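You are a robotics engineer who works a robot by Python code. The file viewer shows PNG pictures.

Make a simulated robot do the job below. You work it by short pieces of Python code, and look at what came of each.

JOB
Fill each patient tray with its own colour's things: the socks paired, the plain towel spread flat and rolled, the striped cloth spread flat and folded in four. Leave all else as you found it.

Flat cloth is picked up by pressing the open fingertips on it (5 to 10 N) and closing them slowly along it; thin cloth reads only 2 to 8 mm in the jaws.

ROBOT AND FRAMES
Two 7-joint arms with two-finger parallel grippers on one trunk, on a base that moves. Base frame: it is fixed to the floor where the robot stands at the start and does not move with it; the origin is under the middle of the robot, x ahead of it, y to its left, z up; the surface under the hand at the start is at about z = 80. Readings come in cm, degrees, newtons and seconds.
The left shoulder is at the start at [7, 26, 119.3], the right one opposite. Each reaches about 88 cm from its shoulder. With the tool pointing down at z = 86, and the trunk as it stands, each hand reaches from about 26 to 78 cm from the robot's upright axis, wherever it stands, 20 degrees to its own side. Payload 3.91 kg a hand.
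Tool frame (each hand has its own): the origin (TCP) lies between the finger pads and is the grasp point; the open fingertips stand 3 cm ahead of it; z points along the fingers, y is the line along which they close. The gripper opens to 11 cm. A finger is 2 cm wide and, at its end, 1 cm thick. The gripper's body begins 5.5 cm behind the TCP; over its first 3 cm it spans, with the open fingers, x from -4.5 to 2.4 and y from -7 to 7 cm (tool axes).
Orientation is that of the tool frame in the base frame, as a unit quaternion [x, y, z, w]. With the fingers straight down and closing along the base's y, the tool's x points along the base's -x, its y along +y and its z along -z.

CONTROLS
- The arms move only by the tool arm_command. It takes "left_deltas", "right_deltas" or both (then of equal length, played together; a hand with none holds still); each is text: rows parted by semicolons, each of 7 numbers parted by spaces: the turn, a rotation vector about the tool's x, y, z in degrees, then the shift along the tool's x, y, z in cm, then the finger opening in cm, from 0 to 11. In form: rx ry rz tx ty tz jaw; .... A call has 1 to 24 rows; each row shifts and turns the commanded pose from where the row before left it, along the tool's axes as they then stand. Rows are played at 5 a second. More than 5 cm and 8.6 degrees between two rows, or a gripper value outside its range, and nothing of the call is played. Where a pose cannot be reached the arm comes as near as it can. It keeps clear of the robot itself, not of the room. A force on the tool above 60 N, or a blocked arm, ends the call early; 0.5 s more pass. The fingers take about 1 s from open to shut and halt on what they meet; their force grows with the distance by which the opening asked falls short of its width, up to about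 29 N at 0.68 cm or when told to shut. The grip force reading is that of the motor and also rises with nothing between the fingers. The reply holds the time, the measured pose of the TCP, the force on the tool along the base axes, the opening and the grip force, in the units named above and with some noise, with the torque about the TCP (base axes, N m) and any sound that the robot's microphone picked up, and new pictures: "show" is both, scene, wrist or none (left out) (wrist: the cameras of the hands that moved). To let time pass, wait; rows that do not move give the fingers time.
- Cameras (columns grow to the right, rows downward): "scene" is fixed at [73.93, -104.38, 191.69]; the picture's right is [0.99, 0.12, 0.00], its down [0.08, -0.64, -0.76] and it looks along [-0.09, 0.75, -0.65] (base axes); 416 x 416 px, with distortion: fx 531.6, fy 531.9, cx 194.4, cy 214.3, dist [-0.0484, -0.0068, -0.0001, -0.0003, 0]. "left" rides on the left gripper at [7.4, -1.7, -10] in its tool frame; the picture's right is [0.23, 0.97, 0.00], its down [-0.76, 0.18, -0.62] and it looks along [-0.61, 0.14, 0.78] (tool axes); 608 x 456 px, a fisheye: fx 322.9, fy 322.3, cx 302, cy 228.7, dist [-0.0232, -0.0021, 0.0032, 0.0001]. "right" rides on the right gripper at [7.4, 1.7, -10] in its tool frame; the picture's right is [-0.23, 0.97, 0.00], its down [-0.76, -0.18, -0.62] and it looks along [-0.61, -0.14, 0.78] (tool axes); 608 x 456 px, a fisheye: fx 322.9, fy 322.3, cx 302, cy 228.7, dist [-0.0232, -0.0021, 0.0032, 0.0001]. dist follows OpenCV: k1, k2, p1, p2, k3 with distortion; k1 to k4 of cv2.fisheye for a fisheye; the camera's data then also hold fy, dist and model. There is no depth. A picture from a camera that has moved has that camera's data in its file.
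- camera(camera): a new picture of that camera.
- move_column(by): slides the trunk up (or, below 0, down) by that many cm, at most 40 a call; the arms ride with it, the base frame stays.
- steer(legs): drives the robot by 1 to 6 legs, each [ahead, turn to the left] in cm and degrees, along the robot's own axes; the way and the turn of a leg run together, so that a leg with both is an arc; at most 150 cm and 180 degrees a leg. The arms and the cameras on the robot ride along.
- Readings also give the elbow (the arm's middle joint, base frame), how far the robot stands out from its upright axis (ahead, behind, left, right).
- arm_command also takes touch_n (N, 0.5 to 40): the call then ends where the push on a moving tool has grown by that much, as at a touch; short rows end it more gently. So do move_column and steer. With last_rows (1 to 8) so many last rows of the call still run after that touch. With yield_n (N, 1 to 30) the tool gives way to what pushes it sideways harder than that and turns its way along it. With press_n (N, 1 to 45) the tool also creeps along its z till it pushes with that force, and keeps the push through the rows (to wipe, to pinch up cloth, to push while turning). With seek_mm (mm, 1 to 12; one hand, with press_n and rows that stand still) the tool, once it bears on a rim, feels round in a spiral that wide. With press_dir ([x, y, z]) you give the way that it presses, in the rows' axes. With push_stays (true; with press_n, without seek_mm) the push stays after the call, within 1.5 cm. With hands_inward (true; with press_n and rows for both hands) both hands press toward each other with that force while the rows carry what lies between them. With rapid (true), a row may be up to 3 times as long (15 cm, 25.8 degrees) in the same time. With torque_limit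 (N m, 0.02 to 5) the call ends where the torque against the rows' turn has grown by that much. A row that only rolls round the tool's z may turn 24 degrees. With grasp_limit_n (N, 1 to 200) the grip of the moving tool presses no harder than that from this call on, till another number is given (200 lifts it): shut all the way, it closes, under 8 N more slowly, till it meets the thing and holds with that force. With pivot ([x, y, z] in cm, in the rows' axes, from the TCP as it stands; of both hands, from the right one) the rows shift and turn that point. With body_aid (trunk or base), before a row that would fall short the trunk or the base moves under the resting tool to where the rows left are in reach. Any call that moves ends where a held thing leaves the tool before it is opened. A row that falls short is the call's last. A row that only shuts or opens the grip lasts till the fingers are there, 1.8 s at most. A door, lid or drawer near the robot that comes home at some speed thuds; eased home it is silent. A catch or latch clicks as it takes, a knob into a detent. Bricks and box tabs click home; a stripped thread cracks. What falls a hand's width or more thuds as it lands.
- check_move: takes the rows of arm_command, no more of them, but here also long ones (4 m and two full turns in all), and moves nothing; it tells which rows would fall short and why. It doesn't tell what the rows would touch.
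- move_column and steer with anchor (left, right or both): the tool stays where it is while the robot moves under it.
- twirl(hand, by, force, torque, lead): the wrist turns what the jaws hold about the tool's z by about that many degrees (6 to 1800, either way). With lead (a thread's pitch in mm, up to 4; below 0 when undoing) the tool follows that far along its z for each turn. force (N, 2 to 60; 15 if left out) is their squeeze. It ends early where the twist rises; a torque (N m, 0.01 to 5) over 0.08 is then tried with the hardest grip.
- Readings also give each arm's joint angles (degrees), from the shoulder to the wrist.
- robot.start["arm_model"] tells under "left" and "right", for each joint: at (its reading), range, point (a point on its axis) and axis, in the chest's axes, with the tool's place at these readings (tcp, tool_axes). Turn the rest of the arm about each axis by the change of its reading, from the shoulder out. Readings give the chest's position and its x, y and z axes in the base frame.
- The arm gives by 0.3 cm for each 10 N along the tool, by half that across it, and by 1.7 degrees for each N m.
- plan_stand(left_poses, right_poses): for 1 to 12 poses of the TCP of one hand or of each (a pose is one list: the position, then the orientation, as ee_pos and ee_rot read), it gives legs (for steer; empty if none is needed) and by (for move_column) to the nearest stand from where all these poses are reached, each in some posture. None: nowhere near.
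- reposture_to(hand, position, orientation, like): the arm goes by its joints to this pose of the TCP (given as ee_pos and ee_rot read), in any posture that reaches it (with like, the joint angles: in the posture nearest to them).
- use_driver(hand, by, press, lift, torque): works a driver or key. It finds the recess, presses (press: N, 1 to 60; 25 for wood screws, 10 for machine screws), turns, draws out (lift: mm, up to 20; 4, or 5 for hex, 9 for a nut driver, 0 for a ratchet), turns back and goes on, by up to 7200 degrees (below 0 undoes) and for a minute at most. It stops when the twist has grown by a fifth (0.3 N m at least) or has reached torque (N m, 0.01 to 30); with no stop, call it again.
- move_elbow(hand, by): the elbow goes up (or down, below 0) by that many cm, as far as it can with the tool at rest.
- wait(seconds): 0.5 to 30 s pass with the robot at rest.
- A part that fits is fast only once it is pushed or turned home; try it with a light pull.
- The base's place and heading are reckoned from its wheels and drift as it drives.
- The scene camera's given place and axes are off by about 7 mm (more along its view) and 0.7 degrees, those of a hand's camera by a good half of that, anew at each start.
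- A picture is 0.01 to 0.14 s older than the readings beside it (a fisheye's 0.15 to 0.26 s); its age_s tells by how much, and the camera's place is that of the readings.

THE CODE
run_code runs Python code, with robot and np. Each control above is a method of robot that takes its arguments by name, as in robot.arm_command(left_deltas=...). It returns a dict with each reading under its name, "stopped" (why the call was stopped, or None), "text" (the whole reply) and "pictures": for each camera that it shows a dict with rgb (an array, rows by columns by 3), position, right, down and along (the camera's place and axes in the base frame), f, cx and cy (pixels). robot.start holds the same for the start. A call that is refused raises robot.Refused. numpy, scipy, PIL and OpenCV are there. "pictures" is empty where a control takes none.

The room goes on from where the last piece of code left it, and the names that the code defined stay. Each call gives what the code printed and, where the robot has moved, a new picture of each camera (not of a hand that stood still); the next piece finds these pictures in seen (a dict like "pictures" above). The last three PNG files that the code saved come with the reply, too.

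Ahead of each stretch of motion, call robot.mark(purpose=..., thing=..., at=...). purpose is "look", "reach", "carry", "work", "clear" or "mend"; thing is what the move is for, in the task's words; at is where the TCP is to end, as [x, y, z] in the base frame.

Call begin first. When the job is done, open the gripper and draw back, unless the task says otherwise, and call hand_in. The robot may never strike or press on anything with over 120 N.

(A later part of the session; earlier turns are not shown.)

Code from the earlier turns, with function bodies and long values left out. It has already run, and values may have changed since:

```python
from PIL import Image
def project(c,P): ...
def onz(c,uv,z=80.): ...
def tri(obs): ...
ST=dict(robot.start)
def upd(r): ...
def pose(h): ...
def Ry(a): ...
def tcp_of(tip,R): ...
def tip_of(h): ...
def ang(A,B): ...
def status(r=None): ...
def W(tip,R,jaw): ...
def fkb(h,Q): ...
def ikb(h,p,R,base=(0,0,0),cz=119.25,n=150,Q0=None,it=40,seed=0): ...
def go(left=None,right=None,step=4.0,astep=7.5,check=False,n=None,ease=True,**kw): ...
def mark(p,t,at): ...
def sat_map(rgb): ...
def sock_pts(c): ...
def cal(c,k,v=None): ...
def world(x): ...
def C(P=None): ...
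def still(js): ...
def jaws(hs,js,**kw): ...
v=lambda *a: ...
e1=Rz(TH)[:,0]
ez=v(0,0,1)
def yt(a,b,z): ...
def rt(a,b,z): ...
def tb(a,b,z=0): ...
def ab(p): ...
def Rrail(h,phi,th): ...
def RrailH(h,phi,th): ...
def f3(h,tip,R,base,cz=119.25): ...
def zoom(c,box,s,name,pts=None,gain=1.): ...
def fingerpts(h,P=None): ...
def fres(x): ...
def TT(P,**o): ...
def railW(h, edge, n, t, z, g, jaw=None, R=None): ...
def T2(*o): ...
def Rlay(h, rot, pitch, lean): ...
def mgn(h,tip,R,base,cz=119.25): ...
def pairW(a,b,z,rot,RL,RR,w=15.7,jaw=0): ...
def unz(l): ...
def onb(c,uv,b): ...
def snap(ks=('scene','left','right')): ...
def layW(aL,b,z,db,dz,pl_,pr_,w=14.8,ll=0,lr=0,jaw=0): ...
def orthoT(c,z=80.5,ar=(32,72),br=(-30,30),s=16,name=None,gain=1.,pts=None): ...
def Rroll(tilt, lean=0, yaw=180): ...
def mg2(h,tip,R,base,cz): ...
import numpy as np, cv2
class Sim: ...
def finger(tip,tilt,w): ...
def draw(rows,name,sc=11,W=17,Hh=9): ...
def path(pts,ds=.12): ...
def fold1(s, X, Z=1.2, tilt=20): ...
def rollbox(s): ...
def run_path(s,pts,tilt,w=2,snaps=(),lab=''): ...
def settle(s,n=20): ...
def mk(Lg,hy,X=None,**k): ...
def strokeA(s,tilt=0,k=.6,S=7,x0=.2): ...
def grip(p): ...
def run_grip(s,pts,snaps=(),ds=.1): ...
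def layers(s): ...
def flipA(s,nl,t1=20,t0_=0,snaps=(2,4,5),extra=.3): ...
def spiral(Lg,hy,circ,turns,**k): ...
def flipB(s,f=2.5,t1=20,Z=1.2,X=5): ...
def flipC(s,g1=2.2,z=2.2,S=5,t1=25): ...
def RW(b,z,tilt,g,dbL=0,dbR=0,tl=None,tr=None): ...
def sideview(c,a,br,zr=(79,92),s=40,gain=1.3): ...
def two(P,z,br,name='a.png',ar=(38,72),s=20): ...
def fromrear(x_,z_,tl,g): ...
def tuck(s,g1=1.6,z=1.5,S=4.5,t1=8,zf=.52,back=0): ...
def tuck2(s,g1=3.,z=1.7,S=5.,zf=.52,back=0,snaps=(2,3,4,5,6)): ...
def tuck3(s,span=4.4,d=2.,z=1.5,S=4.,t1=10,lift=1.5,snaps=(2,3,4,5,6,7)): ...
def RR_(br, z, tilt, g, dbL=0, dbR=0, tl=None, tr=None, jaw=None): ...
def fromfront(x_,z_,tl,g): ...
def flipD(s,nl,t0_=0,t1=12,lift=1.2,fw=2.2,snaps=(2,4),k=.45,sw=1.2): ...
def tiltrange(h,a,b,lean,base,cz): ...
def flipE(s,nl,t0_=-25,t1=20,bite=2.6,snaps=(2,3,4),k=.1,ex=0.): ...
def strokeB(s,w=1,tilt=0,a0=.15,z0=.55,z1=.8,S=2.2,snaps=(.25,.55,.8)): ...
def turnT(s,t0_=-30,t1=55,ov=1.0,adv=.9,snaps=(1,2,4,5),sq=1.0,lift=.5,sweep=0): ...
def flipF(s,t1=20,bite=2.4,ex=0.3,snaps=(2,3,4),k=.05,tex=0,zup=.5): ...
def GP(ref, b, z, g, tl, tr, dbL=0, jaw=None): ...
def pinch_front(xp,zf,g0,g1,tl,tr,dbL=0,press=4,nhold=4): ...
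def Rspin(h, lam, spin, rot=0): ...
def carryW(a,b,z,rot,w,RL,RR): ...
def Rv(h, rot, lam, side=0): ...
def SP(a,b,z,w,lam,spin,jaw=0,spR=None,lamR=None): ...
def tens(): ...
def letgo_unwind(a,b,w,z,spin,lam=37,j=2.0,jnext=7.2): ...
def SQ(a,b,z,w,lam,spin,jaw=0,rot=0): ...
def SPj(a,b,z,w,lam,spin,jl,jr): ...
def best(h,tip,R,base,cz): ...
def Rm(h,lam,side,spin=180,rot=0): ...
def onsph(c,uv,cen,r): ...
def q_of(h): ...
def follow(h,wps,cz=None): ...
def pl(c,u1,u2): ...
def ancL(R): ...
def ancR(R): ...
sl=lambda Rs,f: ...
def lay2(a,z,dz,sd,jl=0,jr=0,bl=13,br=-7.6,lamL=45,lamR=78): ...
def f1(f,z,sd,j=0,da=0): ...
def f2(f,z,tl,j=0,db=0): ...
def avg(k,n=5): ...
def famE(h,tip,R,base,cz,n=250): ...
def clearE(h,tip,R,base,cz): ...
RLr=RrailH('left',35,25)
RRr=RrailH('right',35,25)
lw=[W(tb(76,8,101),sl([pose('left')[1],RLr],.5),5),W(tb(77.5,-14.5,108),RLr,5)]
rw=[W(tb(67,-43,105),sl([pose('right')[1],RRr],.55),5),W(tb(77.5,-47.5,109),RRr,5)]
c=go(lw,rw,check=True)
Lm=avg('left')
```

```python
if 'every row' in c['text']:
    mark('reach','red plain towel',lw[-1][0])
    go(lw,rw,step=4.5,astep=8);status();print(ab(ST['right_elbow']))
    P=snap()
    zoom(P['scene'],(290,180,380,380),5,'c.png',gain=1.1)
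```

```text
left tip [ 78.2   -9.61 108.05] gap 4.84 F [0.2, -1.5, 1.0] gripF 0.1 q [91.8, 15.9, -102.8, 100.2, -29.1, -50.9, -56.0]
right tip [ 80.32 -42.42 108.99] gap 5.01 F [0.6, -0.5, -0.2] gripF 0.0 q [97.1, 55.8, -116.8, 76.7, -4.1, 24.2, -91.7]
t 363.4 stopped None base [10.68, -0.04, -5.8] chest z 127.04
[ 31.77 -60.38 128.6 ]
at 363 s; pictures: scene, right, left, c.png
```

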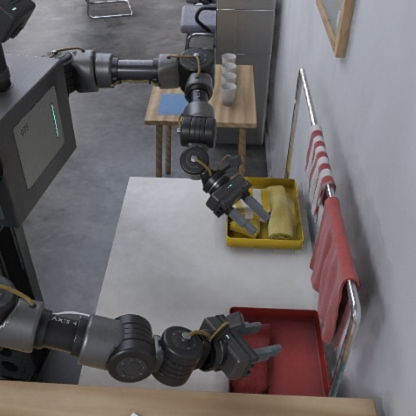

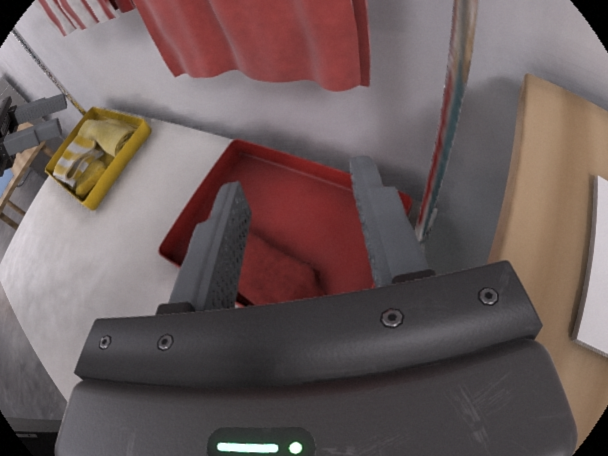

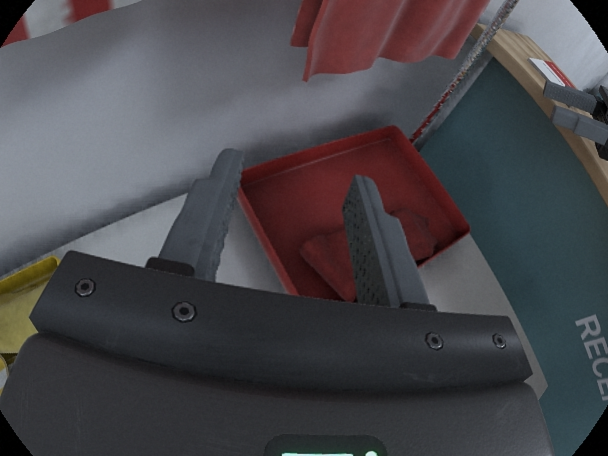

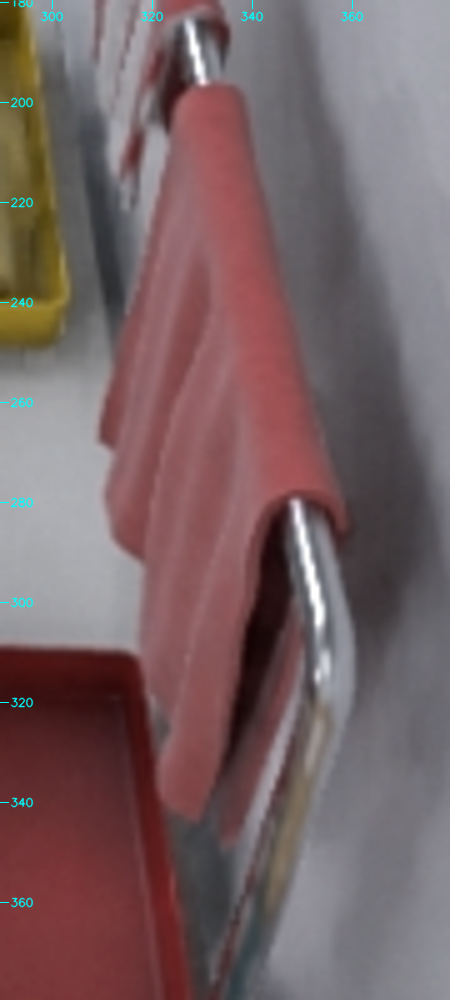

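```python
zoom(P['left'],(270,0,500,110),7,'a.png',gain=1.6)
zoom(P['right'],(140,0,400,115),6,'b.png',gain=1.2)
```

```text
at 363 s; pictures: a.png, b.png
```

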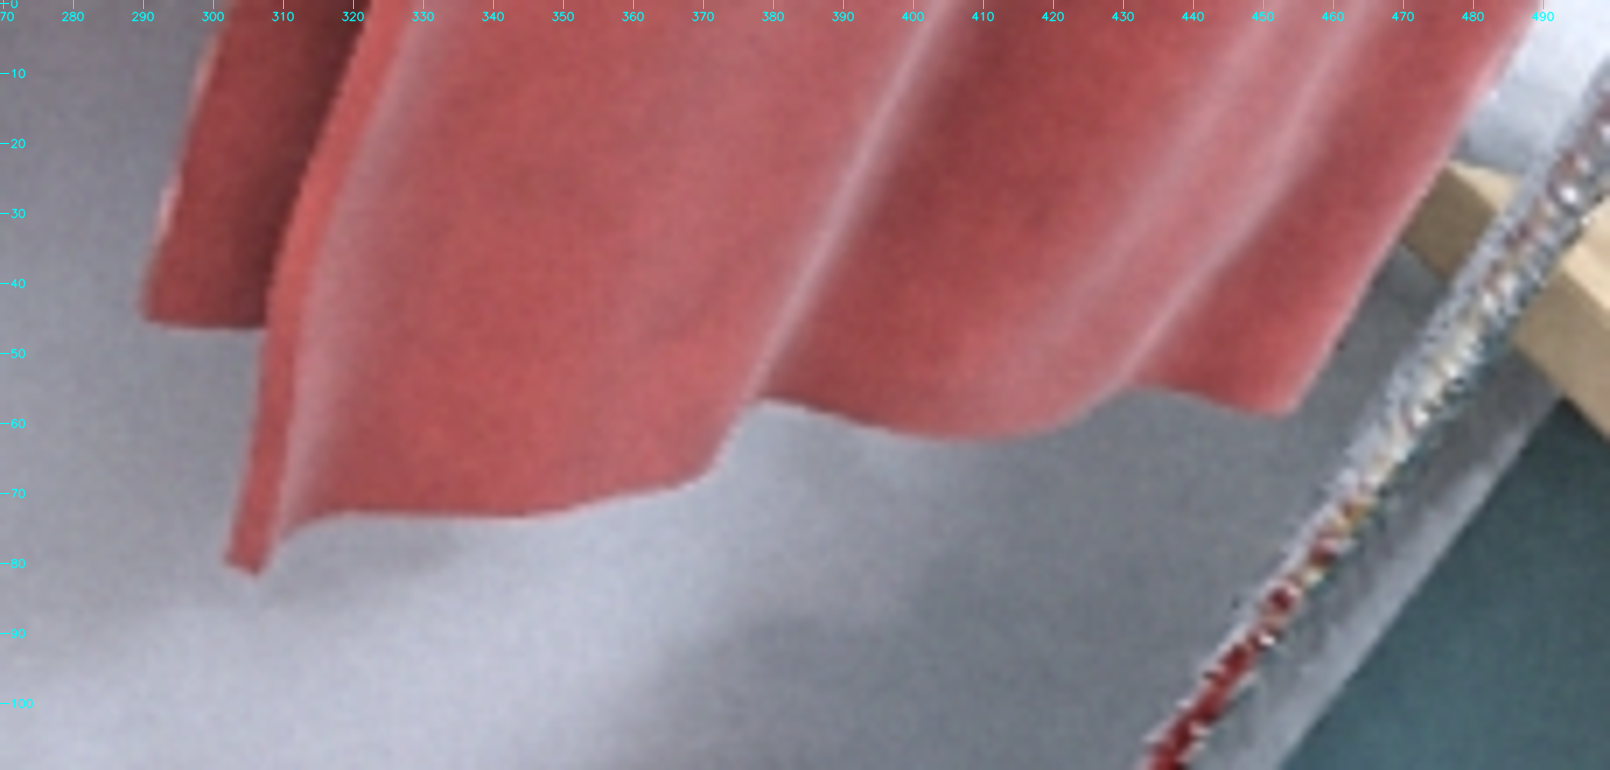

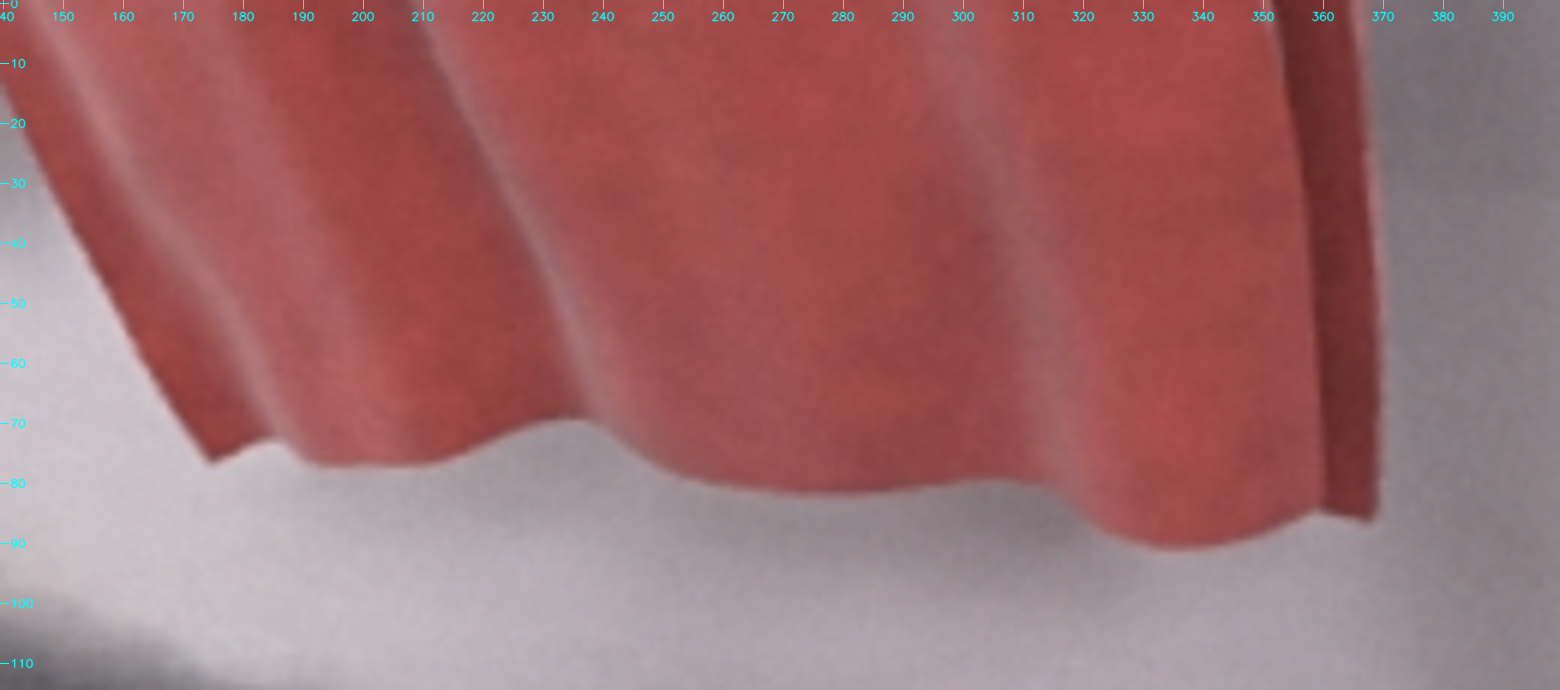

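```python
print('FL',TT(P,left=(306,81.5),right=(174.5,76.5)),TT(P,left=(306,81.5),right=(174.5,76.5),scene=(309.5,268)))
print('FR',TT(P,right=(359.5,84.5),scene=(329.5,343.5)),'RR',TT(P,right=(369,86),scene=(336,348)))
print('bulge',TT(P,left=(453,58.5),right=(335,91)))
for z in(103.5,104,104.5):
    print(z,'L hem',[ab(onz(P['left'],u,z))[0][:2].tolist() for u in((306,81.5),(318,73),(345,73),(370,68),(290,45.5),(307,46.5))])
    print(z,'R hem',[ab(onz(P['right'],u,z))[0][:2].tolist() for u in((359.5,84.5),(348,89),(335,91),(322,86),(312,80),(280,82),(369,86))])
Image.fromarray(np.hstack([orthoT(P[k],84.1,(66,98),(-54,-14),15,gain=g) for k,g in(('left',1.5),('right',1.1),('scene',1.1))])).save('a.png')
```

```text
FL (array([ 88.45, -22.87, 102.98]), [0.08, 0.08]) (array([ 88.5 , -22.99, 102.86]), [0.06, 0.21, 0.2])
FR (array([ 89.87, -45.04, 104.25]), [0.07, 0.07]) RR (array([ 91.35, -45.17, 102.98]), [0.04, 0.04])
bulge (array([ 88.49, -43.44, 104.18]), [0.09, 0.09])
103.5 L hem [[87.8, -22.38], [88.59, -24.03], [88.07, -26.57], [88.33, -29.75], [93.09, -23.73], [92.59, -25.27]]
103.5 R hem [[90.75, -44.56], [89.88, -43.89], [89.31, -42.98], [89.58, -41.63], [90.1, -40.39], [89.13, -37.64], [90.83, -45.38]]
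104 L hem [[87.3, -21.96], [88.06, -23.56], [87.56, -26.02], [87.81, -29.1], [92.42, -23.26], [91.94, -24.76]]
104 R hem [[90.2, -44.83], [89.36, -44.18], [88.8, -43.29], [89.07, -41.98], [89.57, -40.78], [88.63, -38.1], [90.29, -45.62]]
104.5 L hem [[86.8, -21.54], [87.53, -23.09], [87.05, -25.47], [87.29, -28.45], [91.76, -22.8], [91.29, -24.25]]
104.5 R hem [[89.66, -45.09], [88.85, -44.46], [88.3, -43.6], [88.56, -42.33], [89.05, -41.16], [88.13, -38.56], [89.74, -45.86]]
at 363 s; pictures: a.png
```

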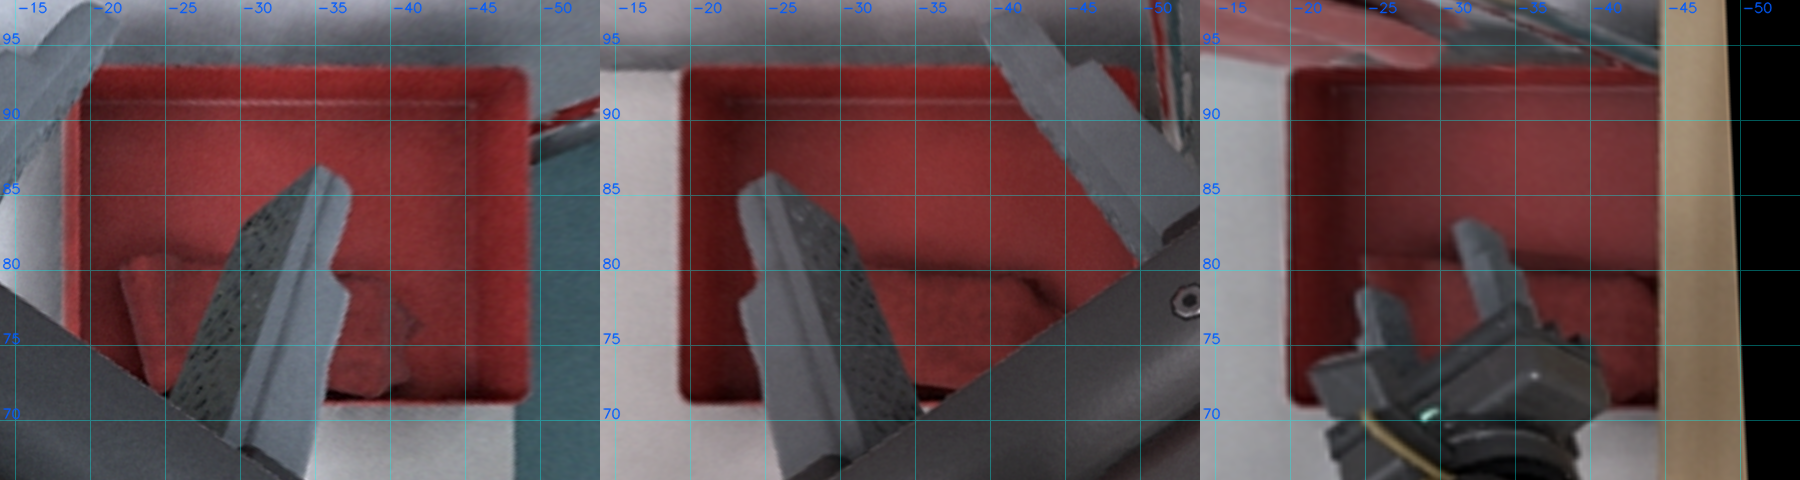

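```python
eL=(88.45,-22.9);eR=(90.0,-44.8);zL=104.0;zR=105.1
lw=[railW('left',eL,-2.5,-3.6,zL+.7,5),railW('left',eL,1.0,-1.4,zL,5)]
rw=[railW('right',eR,-2.8,-3.0,zR+.7,5),railW('right',eR,.5,-1.3,zR,5)]
lw2=[railW('left',eL,1.5,.8,zL,5),railW('left',eL,2.0,1.7,zL,5),railW('left',eL,1.0,3.0,zL,0.4)]
rw2=[railW('right',eR,.65,.8,zR,5),railW('right',eR,1.0,1.7,zR,5),railW('right',eR,0,3.0,zR,.4)]
follow('left',lw+lw2);follow('right',rw+rw2)
c=go(lw+lw2,rw+rw2,check=True)
if 'every row' in c['text']:
    P0r=P
    mark('reach','red plain towel',lw2[-1][0])
    go(lw,rw,step=3);status()
    P=snap()
    Image.fromarray(np.hstack([zoom(P['left'],(190,40,400,230),4,None,gain=1.6),zoom(P['right'],(200,40,410,230),4,None,gain=1.2)])).save('a.png')
    zoom(P['scene'],(295,290,375,370),10,'c.png',gain=1.2)
```

```text
left [  87    5 -105   73  -18  -38  -66] mg 27 elbow [ 59.  18. 124.]
left [  86   -1 -106   58  -16  -29  -69] mg 21 elbow [ 58.  14. 123.]
left [  85   -6 -106   51  -17  -26  -69] mg 17 elbow [ 57.  11. 123.]
left [  85   -8 -106   46  -16  -24  -70] mg 14 elbow [ 57.  10. 123.]
left [  85   -7 -106   47  -16  -24  -70] mg 15 elbow [ 57.  10. 123.]
right [  89   40 -114   52    0   32  -88] mg 32 elbow [ 40. -54. 125.]
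right [  86   32 -113   39    0   37  -87] mg 34 elbow [ 43. -50. 123.]
right [  86   32 -113   44    0   33  -87] mg 33 elbow [ 43. -50. 124.]
right [  87   31 -113   44    0   32  -87] mg 33 elbow [ 44. -50. 124.]
right [  86   30 -113   41    0   34  -87] mg 34 elbow [ 44. -50. 123.]
8 rows; every row is in reach
left tip [ 89.31 -17.74 104.02] gap 4.84 F [-0.2, -1.4, 0.8] gripF 0.1 q [85.8, -1.7, -106.1, 58.1, -16.2, -29.2, -68.4]
right tip [ 91.71 -38.19 105.1 ] gap 5.01 F [0.5, -0.4, -0.1] gripF 0.1 q [85.3, 32.0, -111.7, 38.4, -0.7, 38.0, -88.4]
t 365.1 stopped None base [10.68, -0.04, -5.8] chest z 127.05
at 365 s; pictures: scene, right, left, a.png, c.png
```

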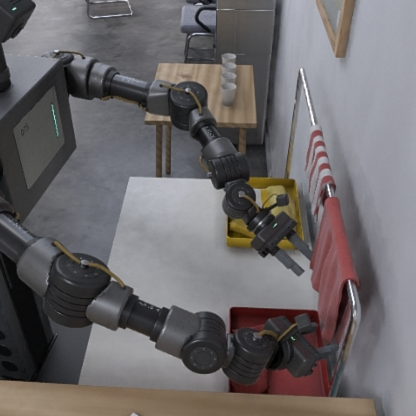

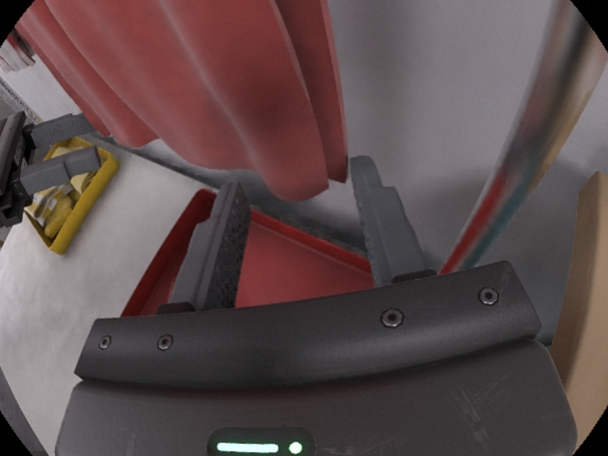

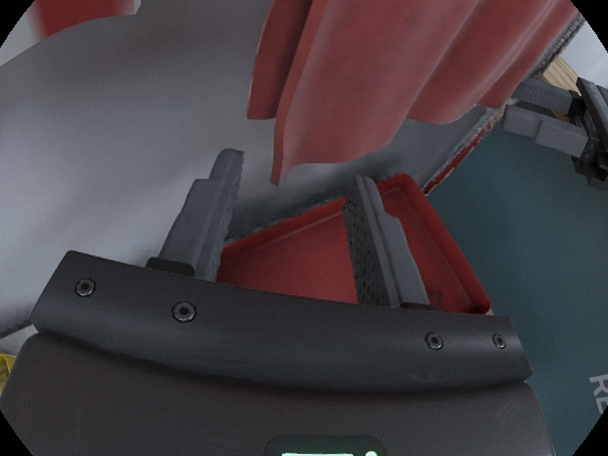

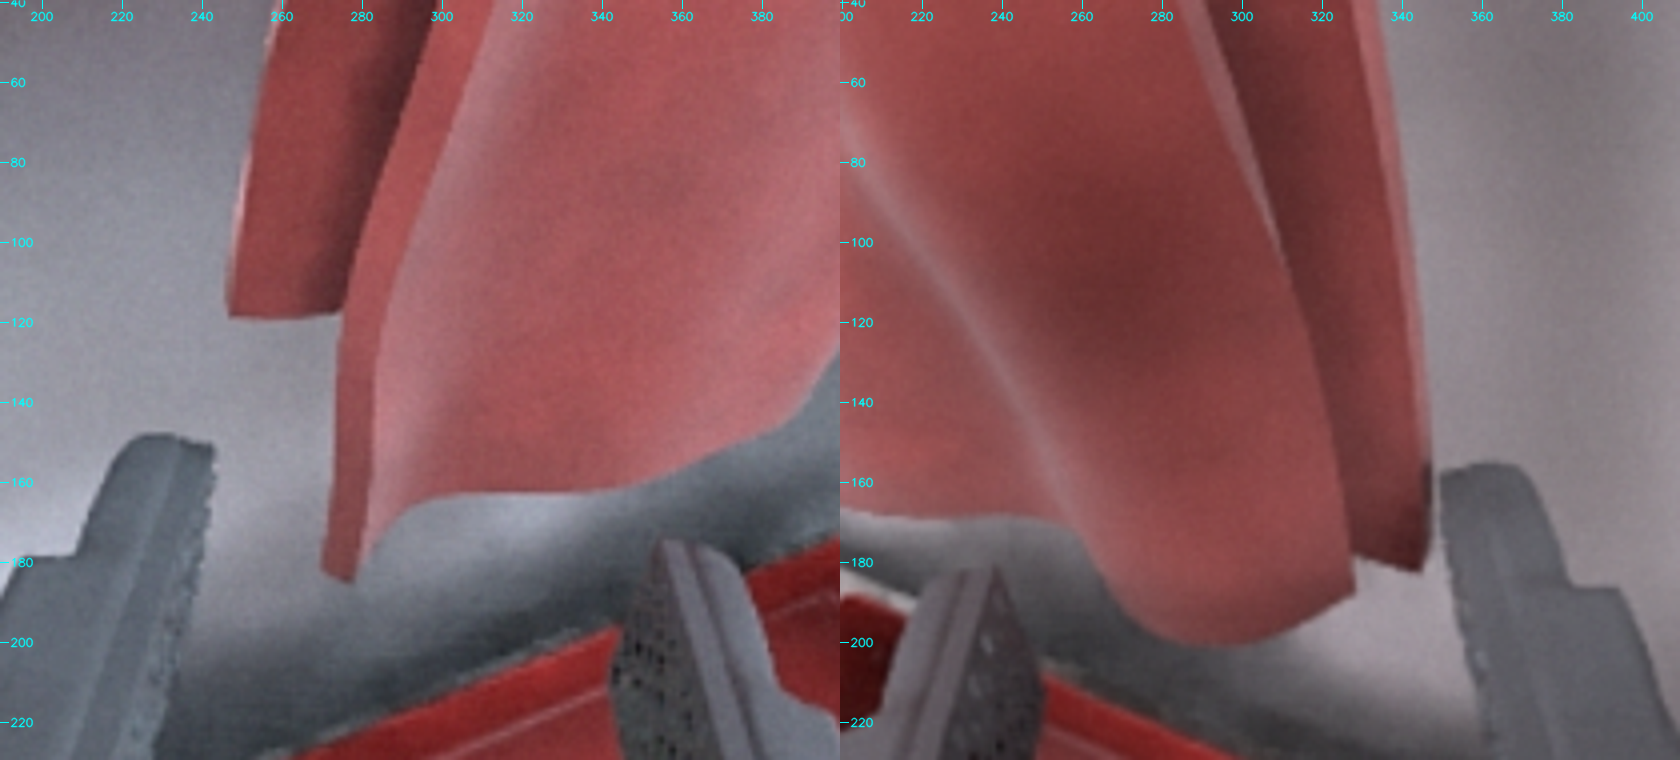

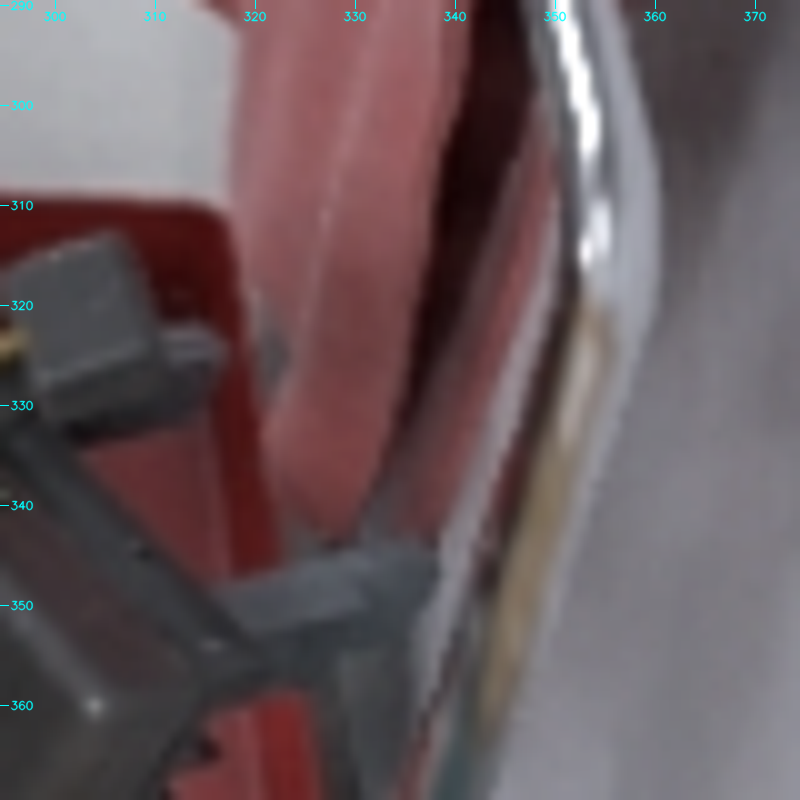

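```python
for n,a_,b_ in(('FR',(359.5,84.5),(328,187.5)),('RR',(369,86),(345,182.5))):
    p,e=tri([(P0r['right'],a_),(P['right'],b_)]);print(n,ab(p),e)
p,e=tri([(P0r['right'],(369,86)),(P['right'],(345,182.5)),(P0r['scene'],(336,348))]);print(ab(p),e)
for n,a_,b_ in(('FL',(306,81.5),(277.5,185)),('RL',(290,45.5),(247,119))):
    p,e=tri([(P0r['left'],a_),(P['left'],b_)]);print(n,ab(p),e)
def line_at(c1,l1,c2,l2,z):
    A_=[pl(c1,*l1),pl(c2,*l2),(ez,z)];return ab(np.linalg.solve(np.array([a for a,b in A_]),np.array([b for a,b in A_])))
for z in(104.2,105.1,106):
    print(z,'front',line_at(P['right'],((328,187.5),(321,140)),P['scene'],((329.5,343.5),(334.5,330)),z),'rear',line_at(P['right'],((345,182.5),(347,150)),P0r['scene'],((336,348),(343,327)),z))
R=pose('right')[1];y=R[:,1]*np.sign(R[:,1]@e1);t=tip_of('right');up=R[:,0]*np.sign(R[2,0])
pts=np.array([t+y*g+up*k for g in(2.5,3.5) for k in(-1,0,1)]);print(ab(pts));print(np.round(project(P['scene'],pts),1));print(np.round(project(P['right'],pts),1))
```

```text
FR [ 89.85 -45.05 104.32] [0.05, 0.05]
RR [ 90.88 -45.38 103.45] [0.03, 0.03]
[ 91.27 -45.21 103.  ] [0.09, 0.12, 0.07]
FL [ 88.71 -23.18 102.58] [0.03, 0.03]
RL [ 91.47 -22.62 104.71] [0.02, 0.02]
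104.2 front [ 89.86 -45.09 104.2 ] rear [ 91.31 -45.35 104.2 ]
105.1 front [ 89.88 -45.15 105.1 ] rear [ 91.27 -45.5  105.1 ]
106 front [ 89.9  -45.21 106.  ] rear [ 91.22 -45.65 106.  ]
[[ 90.15 -46.31 104.19]
 [ 90.5  -46.07 105.1 ]
 [ 90.85 -45.82 106.  ]
 [ 90.73 -47.13 104.19]
 [ 91.08 -46.88 105.1 ]
 [ 91.42 -46.64 106.  ]]
[[331.8 348.7]
 [334.2 345. ]
 [336.7 341.2]
 [335.4 352.4]
 [337.8 348.6]
 [340.3 344.8]]
[[353.9 192.1]
 [350.7 174. ]
 [347.1 154.7]
 [374.6 188.3]
 [372.2 170. ]
 [369.4 150.5]]
at 365 s; pictures: none, as the robot has not moved
```

```python
lw2=[railW('left',eL,1.55,-.6,zL,5),railW('left',eL,1.7,.9,zL,5),railW('left',eL,2.1,1.9,zL,5)]
rw2=[railW('right',eR,.45,-.5,zR,5),railW('right',eR,.5,.8,zR,5),railW('right',eR,1.0,1.7,zR,5)]
go(lw2,rw2,step=.8);status()
P=snap()
Image.fromarray(np.hstack([zoom(P['left'],(190,40,400,230),4,None,gain=1.6),zoom(P['right'],(200,40,410,230),4,None,gain=1.2)])).save('a.png')
zoom(P['scene'],(295,290,375,370),10,'c.png',gain=1.2)
```

```text
left tip [ 90.71 -21.09 103.92] gap 4.84 F [0.0, -1.4, 0.7] gripF 0.0 q [84.3, -9.5, -105.8, 44.0, -16.2, -23.2, -70.1]
right tip [ 92.17 -35.19 105.08] gap 5.01 F [0.3, -0.5, -0.1] gripF 0.1 q [86.1, 31.5, -111.6, 43.5, -1.6, 32.2, -87.9]
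t 366.7 stopped None base [10.68, -0.04, -5.8] chest z 127.04
at 367 s; pictures: scene, right, left, a.png, c.png
```

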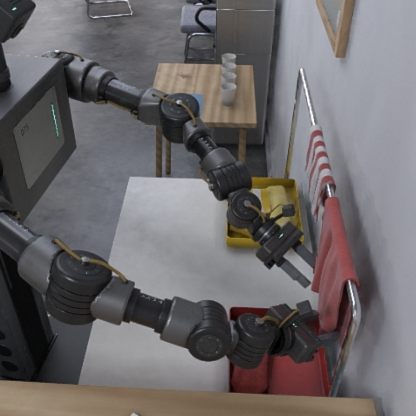

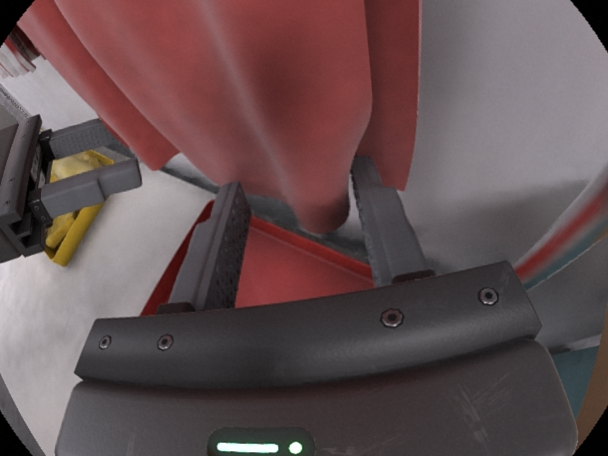

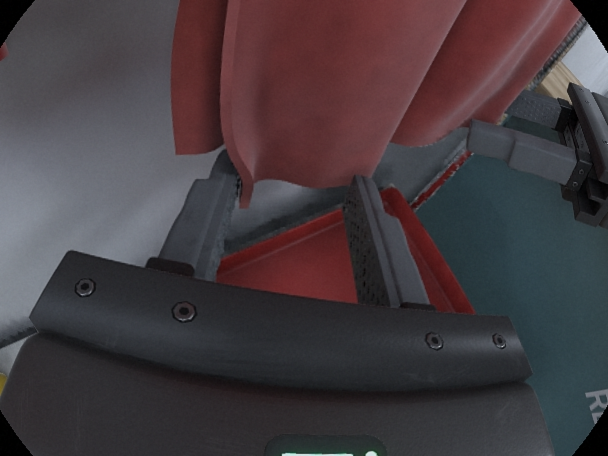

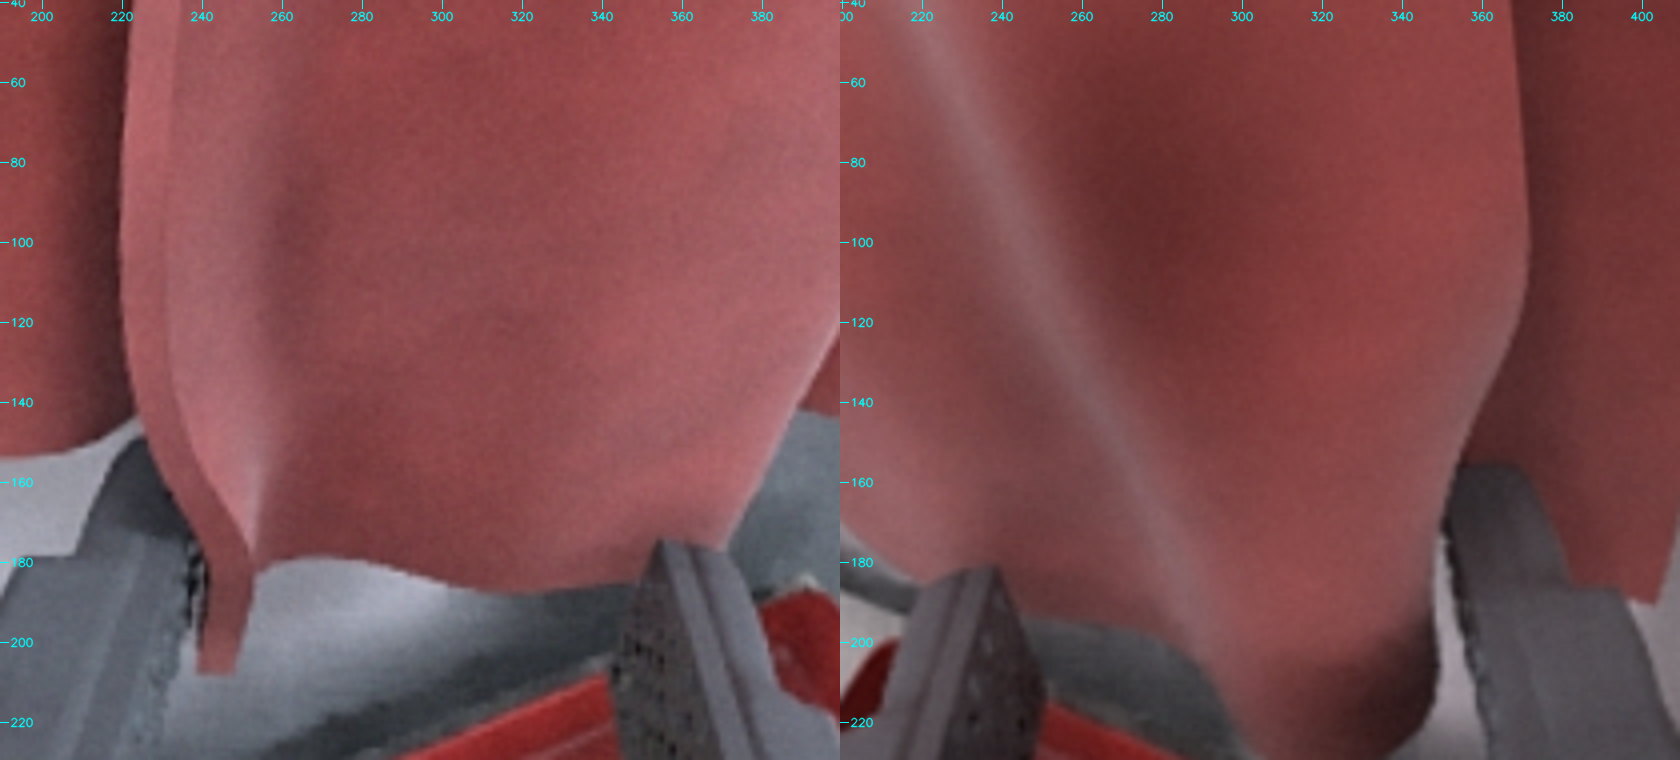

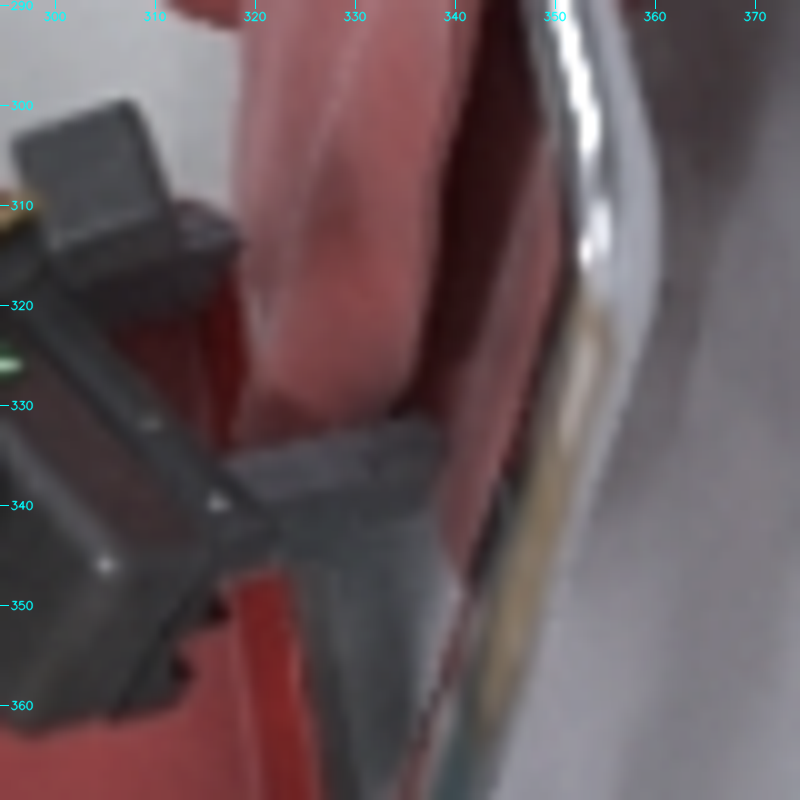

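```python
lw3=[railW('left',eL,1.8,2.4,zL,2.6),railW('left',eL,1.5,2.8,zL,.5,0),railW('left',eL,1.5,2.8,zL,.5,0)]
rw3=[railW('right',eR,.9,2.3,zR,2.6),railW('right',eR,.6,2.8,zR,.6,0),railW('right',eR,.6,2.8,zR,.6,0)]
go(lw3,rw3,n=9,ease=False);status()
P=snap()
Image.fromarray(np.hstack([zoom(P['left'],(190,70,400,260),4,None,gain=1.6),zoom(P['right'],(200,70,410,260),4,None,gain=1.2)])).save('a.png')
print(ab(tip_of('left')),ab(tip_of('right')))
```

```text
left tip [ 91.31 -20.1  104.04] gap 0.33 F [0.0, -1.6, 0.8] gripF 11.4 q [84.6, -8.6, -105.8, 44.0, -16.7, -22.5, -70.5]
right tip [ 92.86 -35.82 105.13] gap 1.34 F [0.4, -0.5, 0.1] gripF 10.6 q [85.2, 29.3, -111.3, 37.4, -1.2, 36.3, -88.2]
t 370.7 stopped None base [10.68, -0.04, -5.8] chest z 127.04
[ 89.83 -25.95 104.04] [ 90.35 -41.74 105.13]
at 371 s; pictures: scene, right, left, a.png
```

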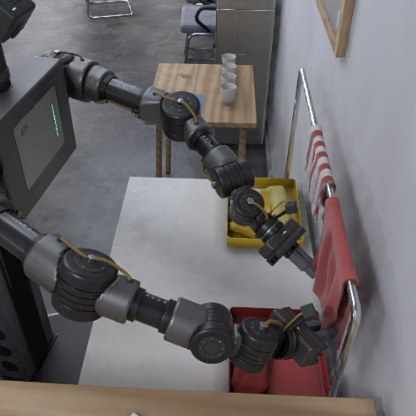

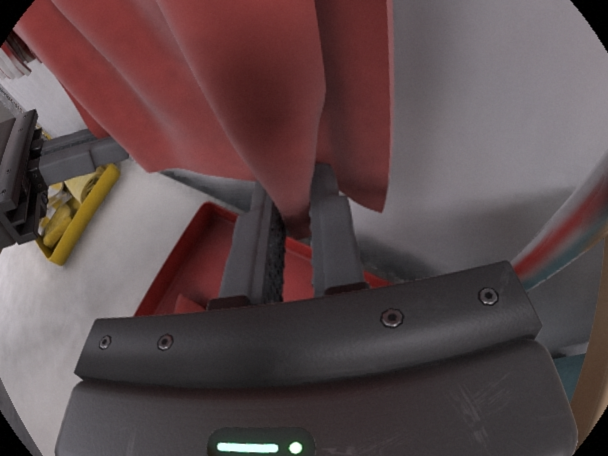

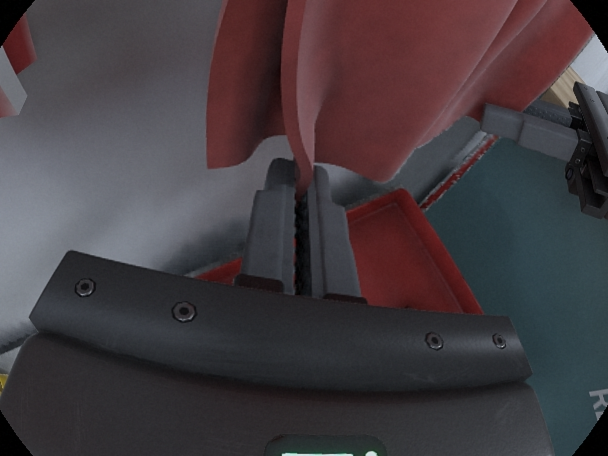

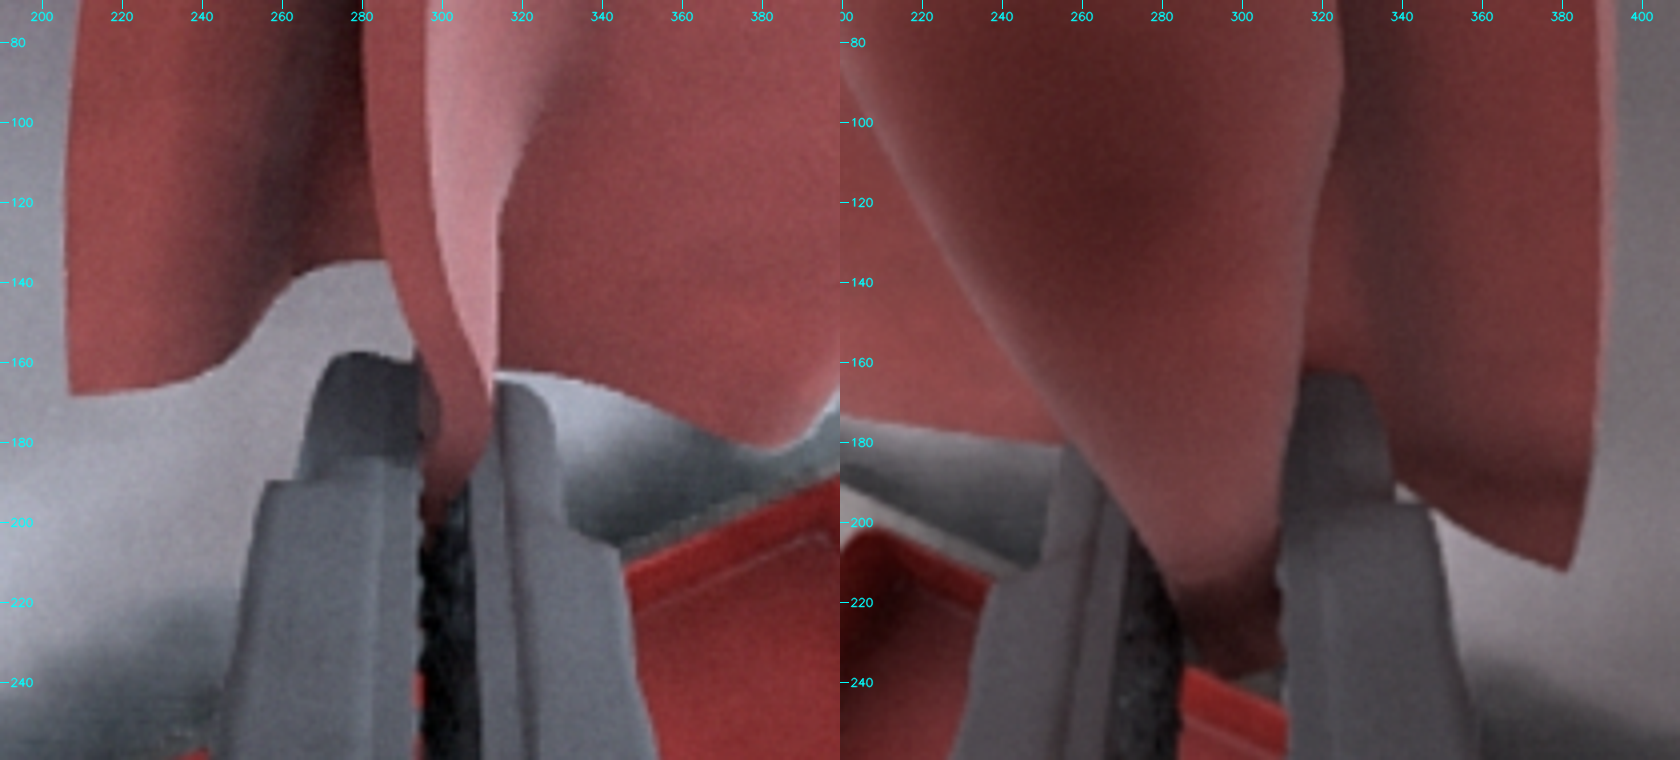

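```python
def pw(a,b,z,RL_,RR__,w=15.9,dz=0,j=0):return W(tb(a,b+w/2,z),RL_,j),W(tb(a,b-w/2,z+dz),RR__,j)
RLa,RRa=Rlay('left',0,40,30),Rlay('right',0,40,30)
print(ang(RLr,RLa))
s1=[pw(84,-33.8,104.8,RLr,RRr,15.8,1),pw(74,-33.6,110,sl([RLr,RLa],.5),sl([RRr,RRa],.5),15.8,.6),pw(67,-33,116,RLa,RRa,15.8,.3)]
follow('left',unz(s1)[0]);follow('right',unz(s1)[1])
c=go(*unz(s1),check=True)
if 'every row' in c['text']:
    mark('work','red plain towel',W(tb(67,-25,129),RLa,0)[0])
    go(*unz(s1),step=3.5);status()
    upd(robot.move_column(by=13));status()
    s2=[pw(60,-32,130,RLa,RRa,15.8),pw(54,-29,130.5,Rlay('left',0,32,30),Rlay('right',0,32,30),15.8)]
    follow('left',unz(s2)[0]);follow('right',unz(s2)[1])
    c=go(*unz(s2),check=True)
```

```text
32.05526229174911
left [  87   -2 -104   65  -20  -37  -66] mg 20 elbow [ 58.  13. 124.]
left [ 87  -1 -82  83 -55 -47 -39] mg 21 elbow [ 58.  14. 125.]
left [ 91  -6 -68  88 -84 -41  -9] mg 0 elbow [ 58.  11. 129.]
right [  90   43 -113   66   -2   22  -90] mg 33 elbow [ 39. -56. 126.]
right [ 104   56 -115   91  -20   14  -76] mg 32 elbow [ 31. -61. 132.]
right [ 117   61 -113  101  -38   19  -58] mg 33 elbow [ 27. -62. 136.]
8 rows; every row is in reach
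left tip [ 68.54 -20.68 115.94] gap 0.33 F [-0.2, -1.0, 0.2] gripF 11.1 q [97.2, -4.5, -78.0, 89.7, -75.8, -35.3, -4.1]
right tip [ 69.49 -36.45 116.28] gap 1.36 F [0.5, -0.4, 0.0] gripF 11.6 q [117.9, 61.0, -113.8, 100.9, -38.4, 18.9, -58.9]
t 373.0 stopped None base [10.68, -0.04, -5.8] chest z 127.09
left tip [ 68.5  -20.74 128.85] gap 0.33 F [-0.2, -1.3, 0.5] gripF 11.1 q [97.5, -4.5, -78.4, 89.8, -75.6, -35.1, -3.8]
right tip [ 69.56 -36.44 129.17] gap 1.36 F [0.7, 0.0, -0.2] gripF 11.1 q [118.6, 60.8, -115.1, 101.0, -37.6, 19.0, -58.6]
t 375.6 stopped None base [10.68, -0.04, -5.8] chest z 140.03
left [104  -7 -80 103 -84 -32  17] mg 0 elbow [ 56.  10. 149.]
left [111  -5 -81 115 -82 -21  33] mg 1 elbow [ 55.  12. 154.]
right [ 124   69 -114  115  -42   15  -54] mg 28 elbow [ 21. -64. 148.]
right [ 130   71 -113  125  -50   18  -43] mg 18 elbow [ 20. -64. 149.]
5 rows; every row is in reach
at 376 s; pictures: scene, right, left
```

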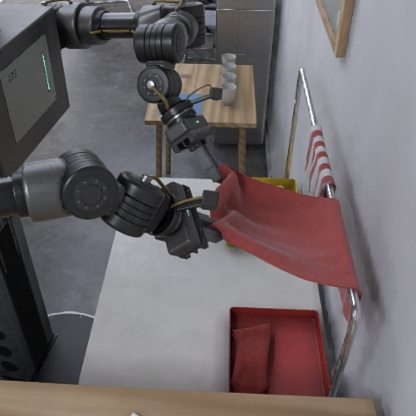

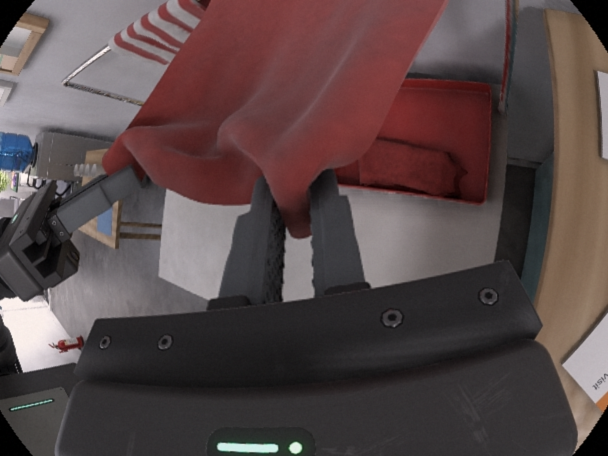

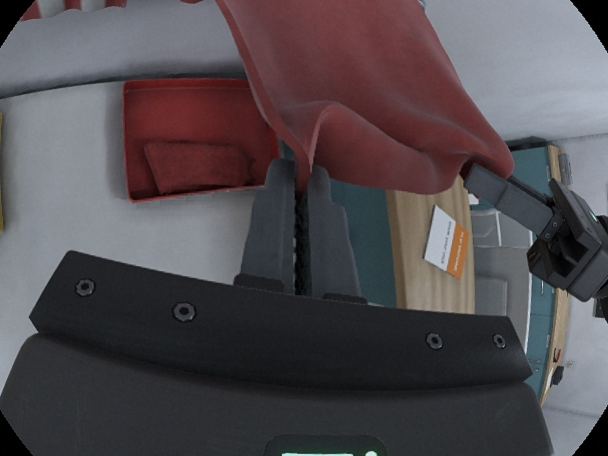

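```python
RLb,RRb=Rlay('left',0,30,30),Rlay('right',0,30,30)
s2=[pw(60,-31,130,RLa,RRa,16),pw(54,-27,131,RLb,RRb,16.2),pw(53,-22,131,RLb,RRb,16.4)]
follow('left',unz(s2)[0]);follow('right',unz(s2)[1])
c=go(*unz(s2),check=True)
if 'every row' in c['text']:
    mark('work','red plain towel',s2[-1][0][0])
    go(*unz(s2),step=2.5);status()
    P=snap()
```

```text
left [104  -5 -81 106 -84 -32  18] mg 0 elbow [ 56.  11. 150.]
left [110  -2 -79 118 -84 -18  34] mg 0 elbow [ 56.  14. 154.]
left [113   4 -79 130 -84 -16  40] mg 0 elbow [ 56.  18. 155.]
right [ 124   69 -114  117  -42   14  -53] mg 27 elbow [ 22. -64. 148.]
right [ 130   68 -112  126  -50   18  -38] mg 18 elbow [ 21. -63. 150.]
right [ 129   63 -110  132  -48   12  -28] mg 11 elbow [ 24. -62. 152.]
6 rows; every row is in reach
left tip [ 53.79 -10.21 131.09] gap 0.33 F [0.0, -1.3, 0.0] gripF 10.8 q [123.3, 5.0, -91.5, 129.6, -68.0, -15.3, 40.4]
right tip [ 54.79 -26.64 131.12] gap 1.36 F [0.5, -0.6, -0.5] gripF 11.2 q [129.0, 63.8, -109.6, 132.7, -48.5, 12.2, -28.2]
t 378.8 stopped None base [10.68, -0.04, -5.8] chest z 140.13
at 381 s; pictures: scene, right, left
```

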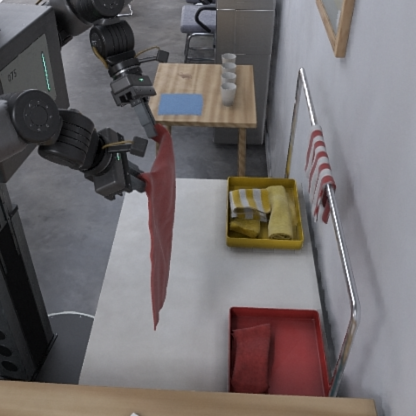

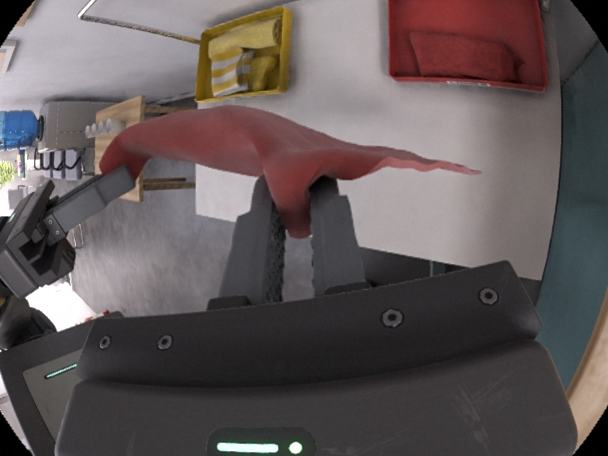

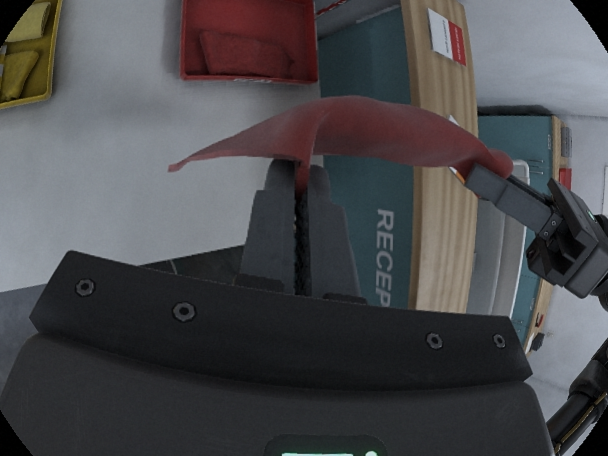

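```python
P=snap()
Image.fromarray(np.hstack([zoom(P['left'],(130,110,260,210),6,None,gain=1.6),zoom(P['right'],(400,120,530,220),6,None,gain=1.2)])).save('a.png')
zoom(P['scene'],(120,270,200,350),8,'c.png',gain=1.2)
Image.fromarray(np.hstack([orthoT(P[k],84.1,(64,96),(-26,14),20,gain=g) for k,g in(('left',1.5),('right',1.1))])).save('b.png')
```

```text
at 384 s; pictures: a.png, c.png, b.png
```

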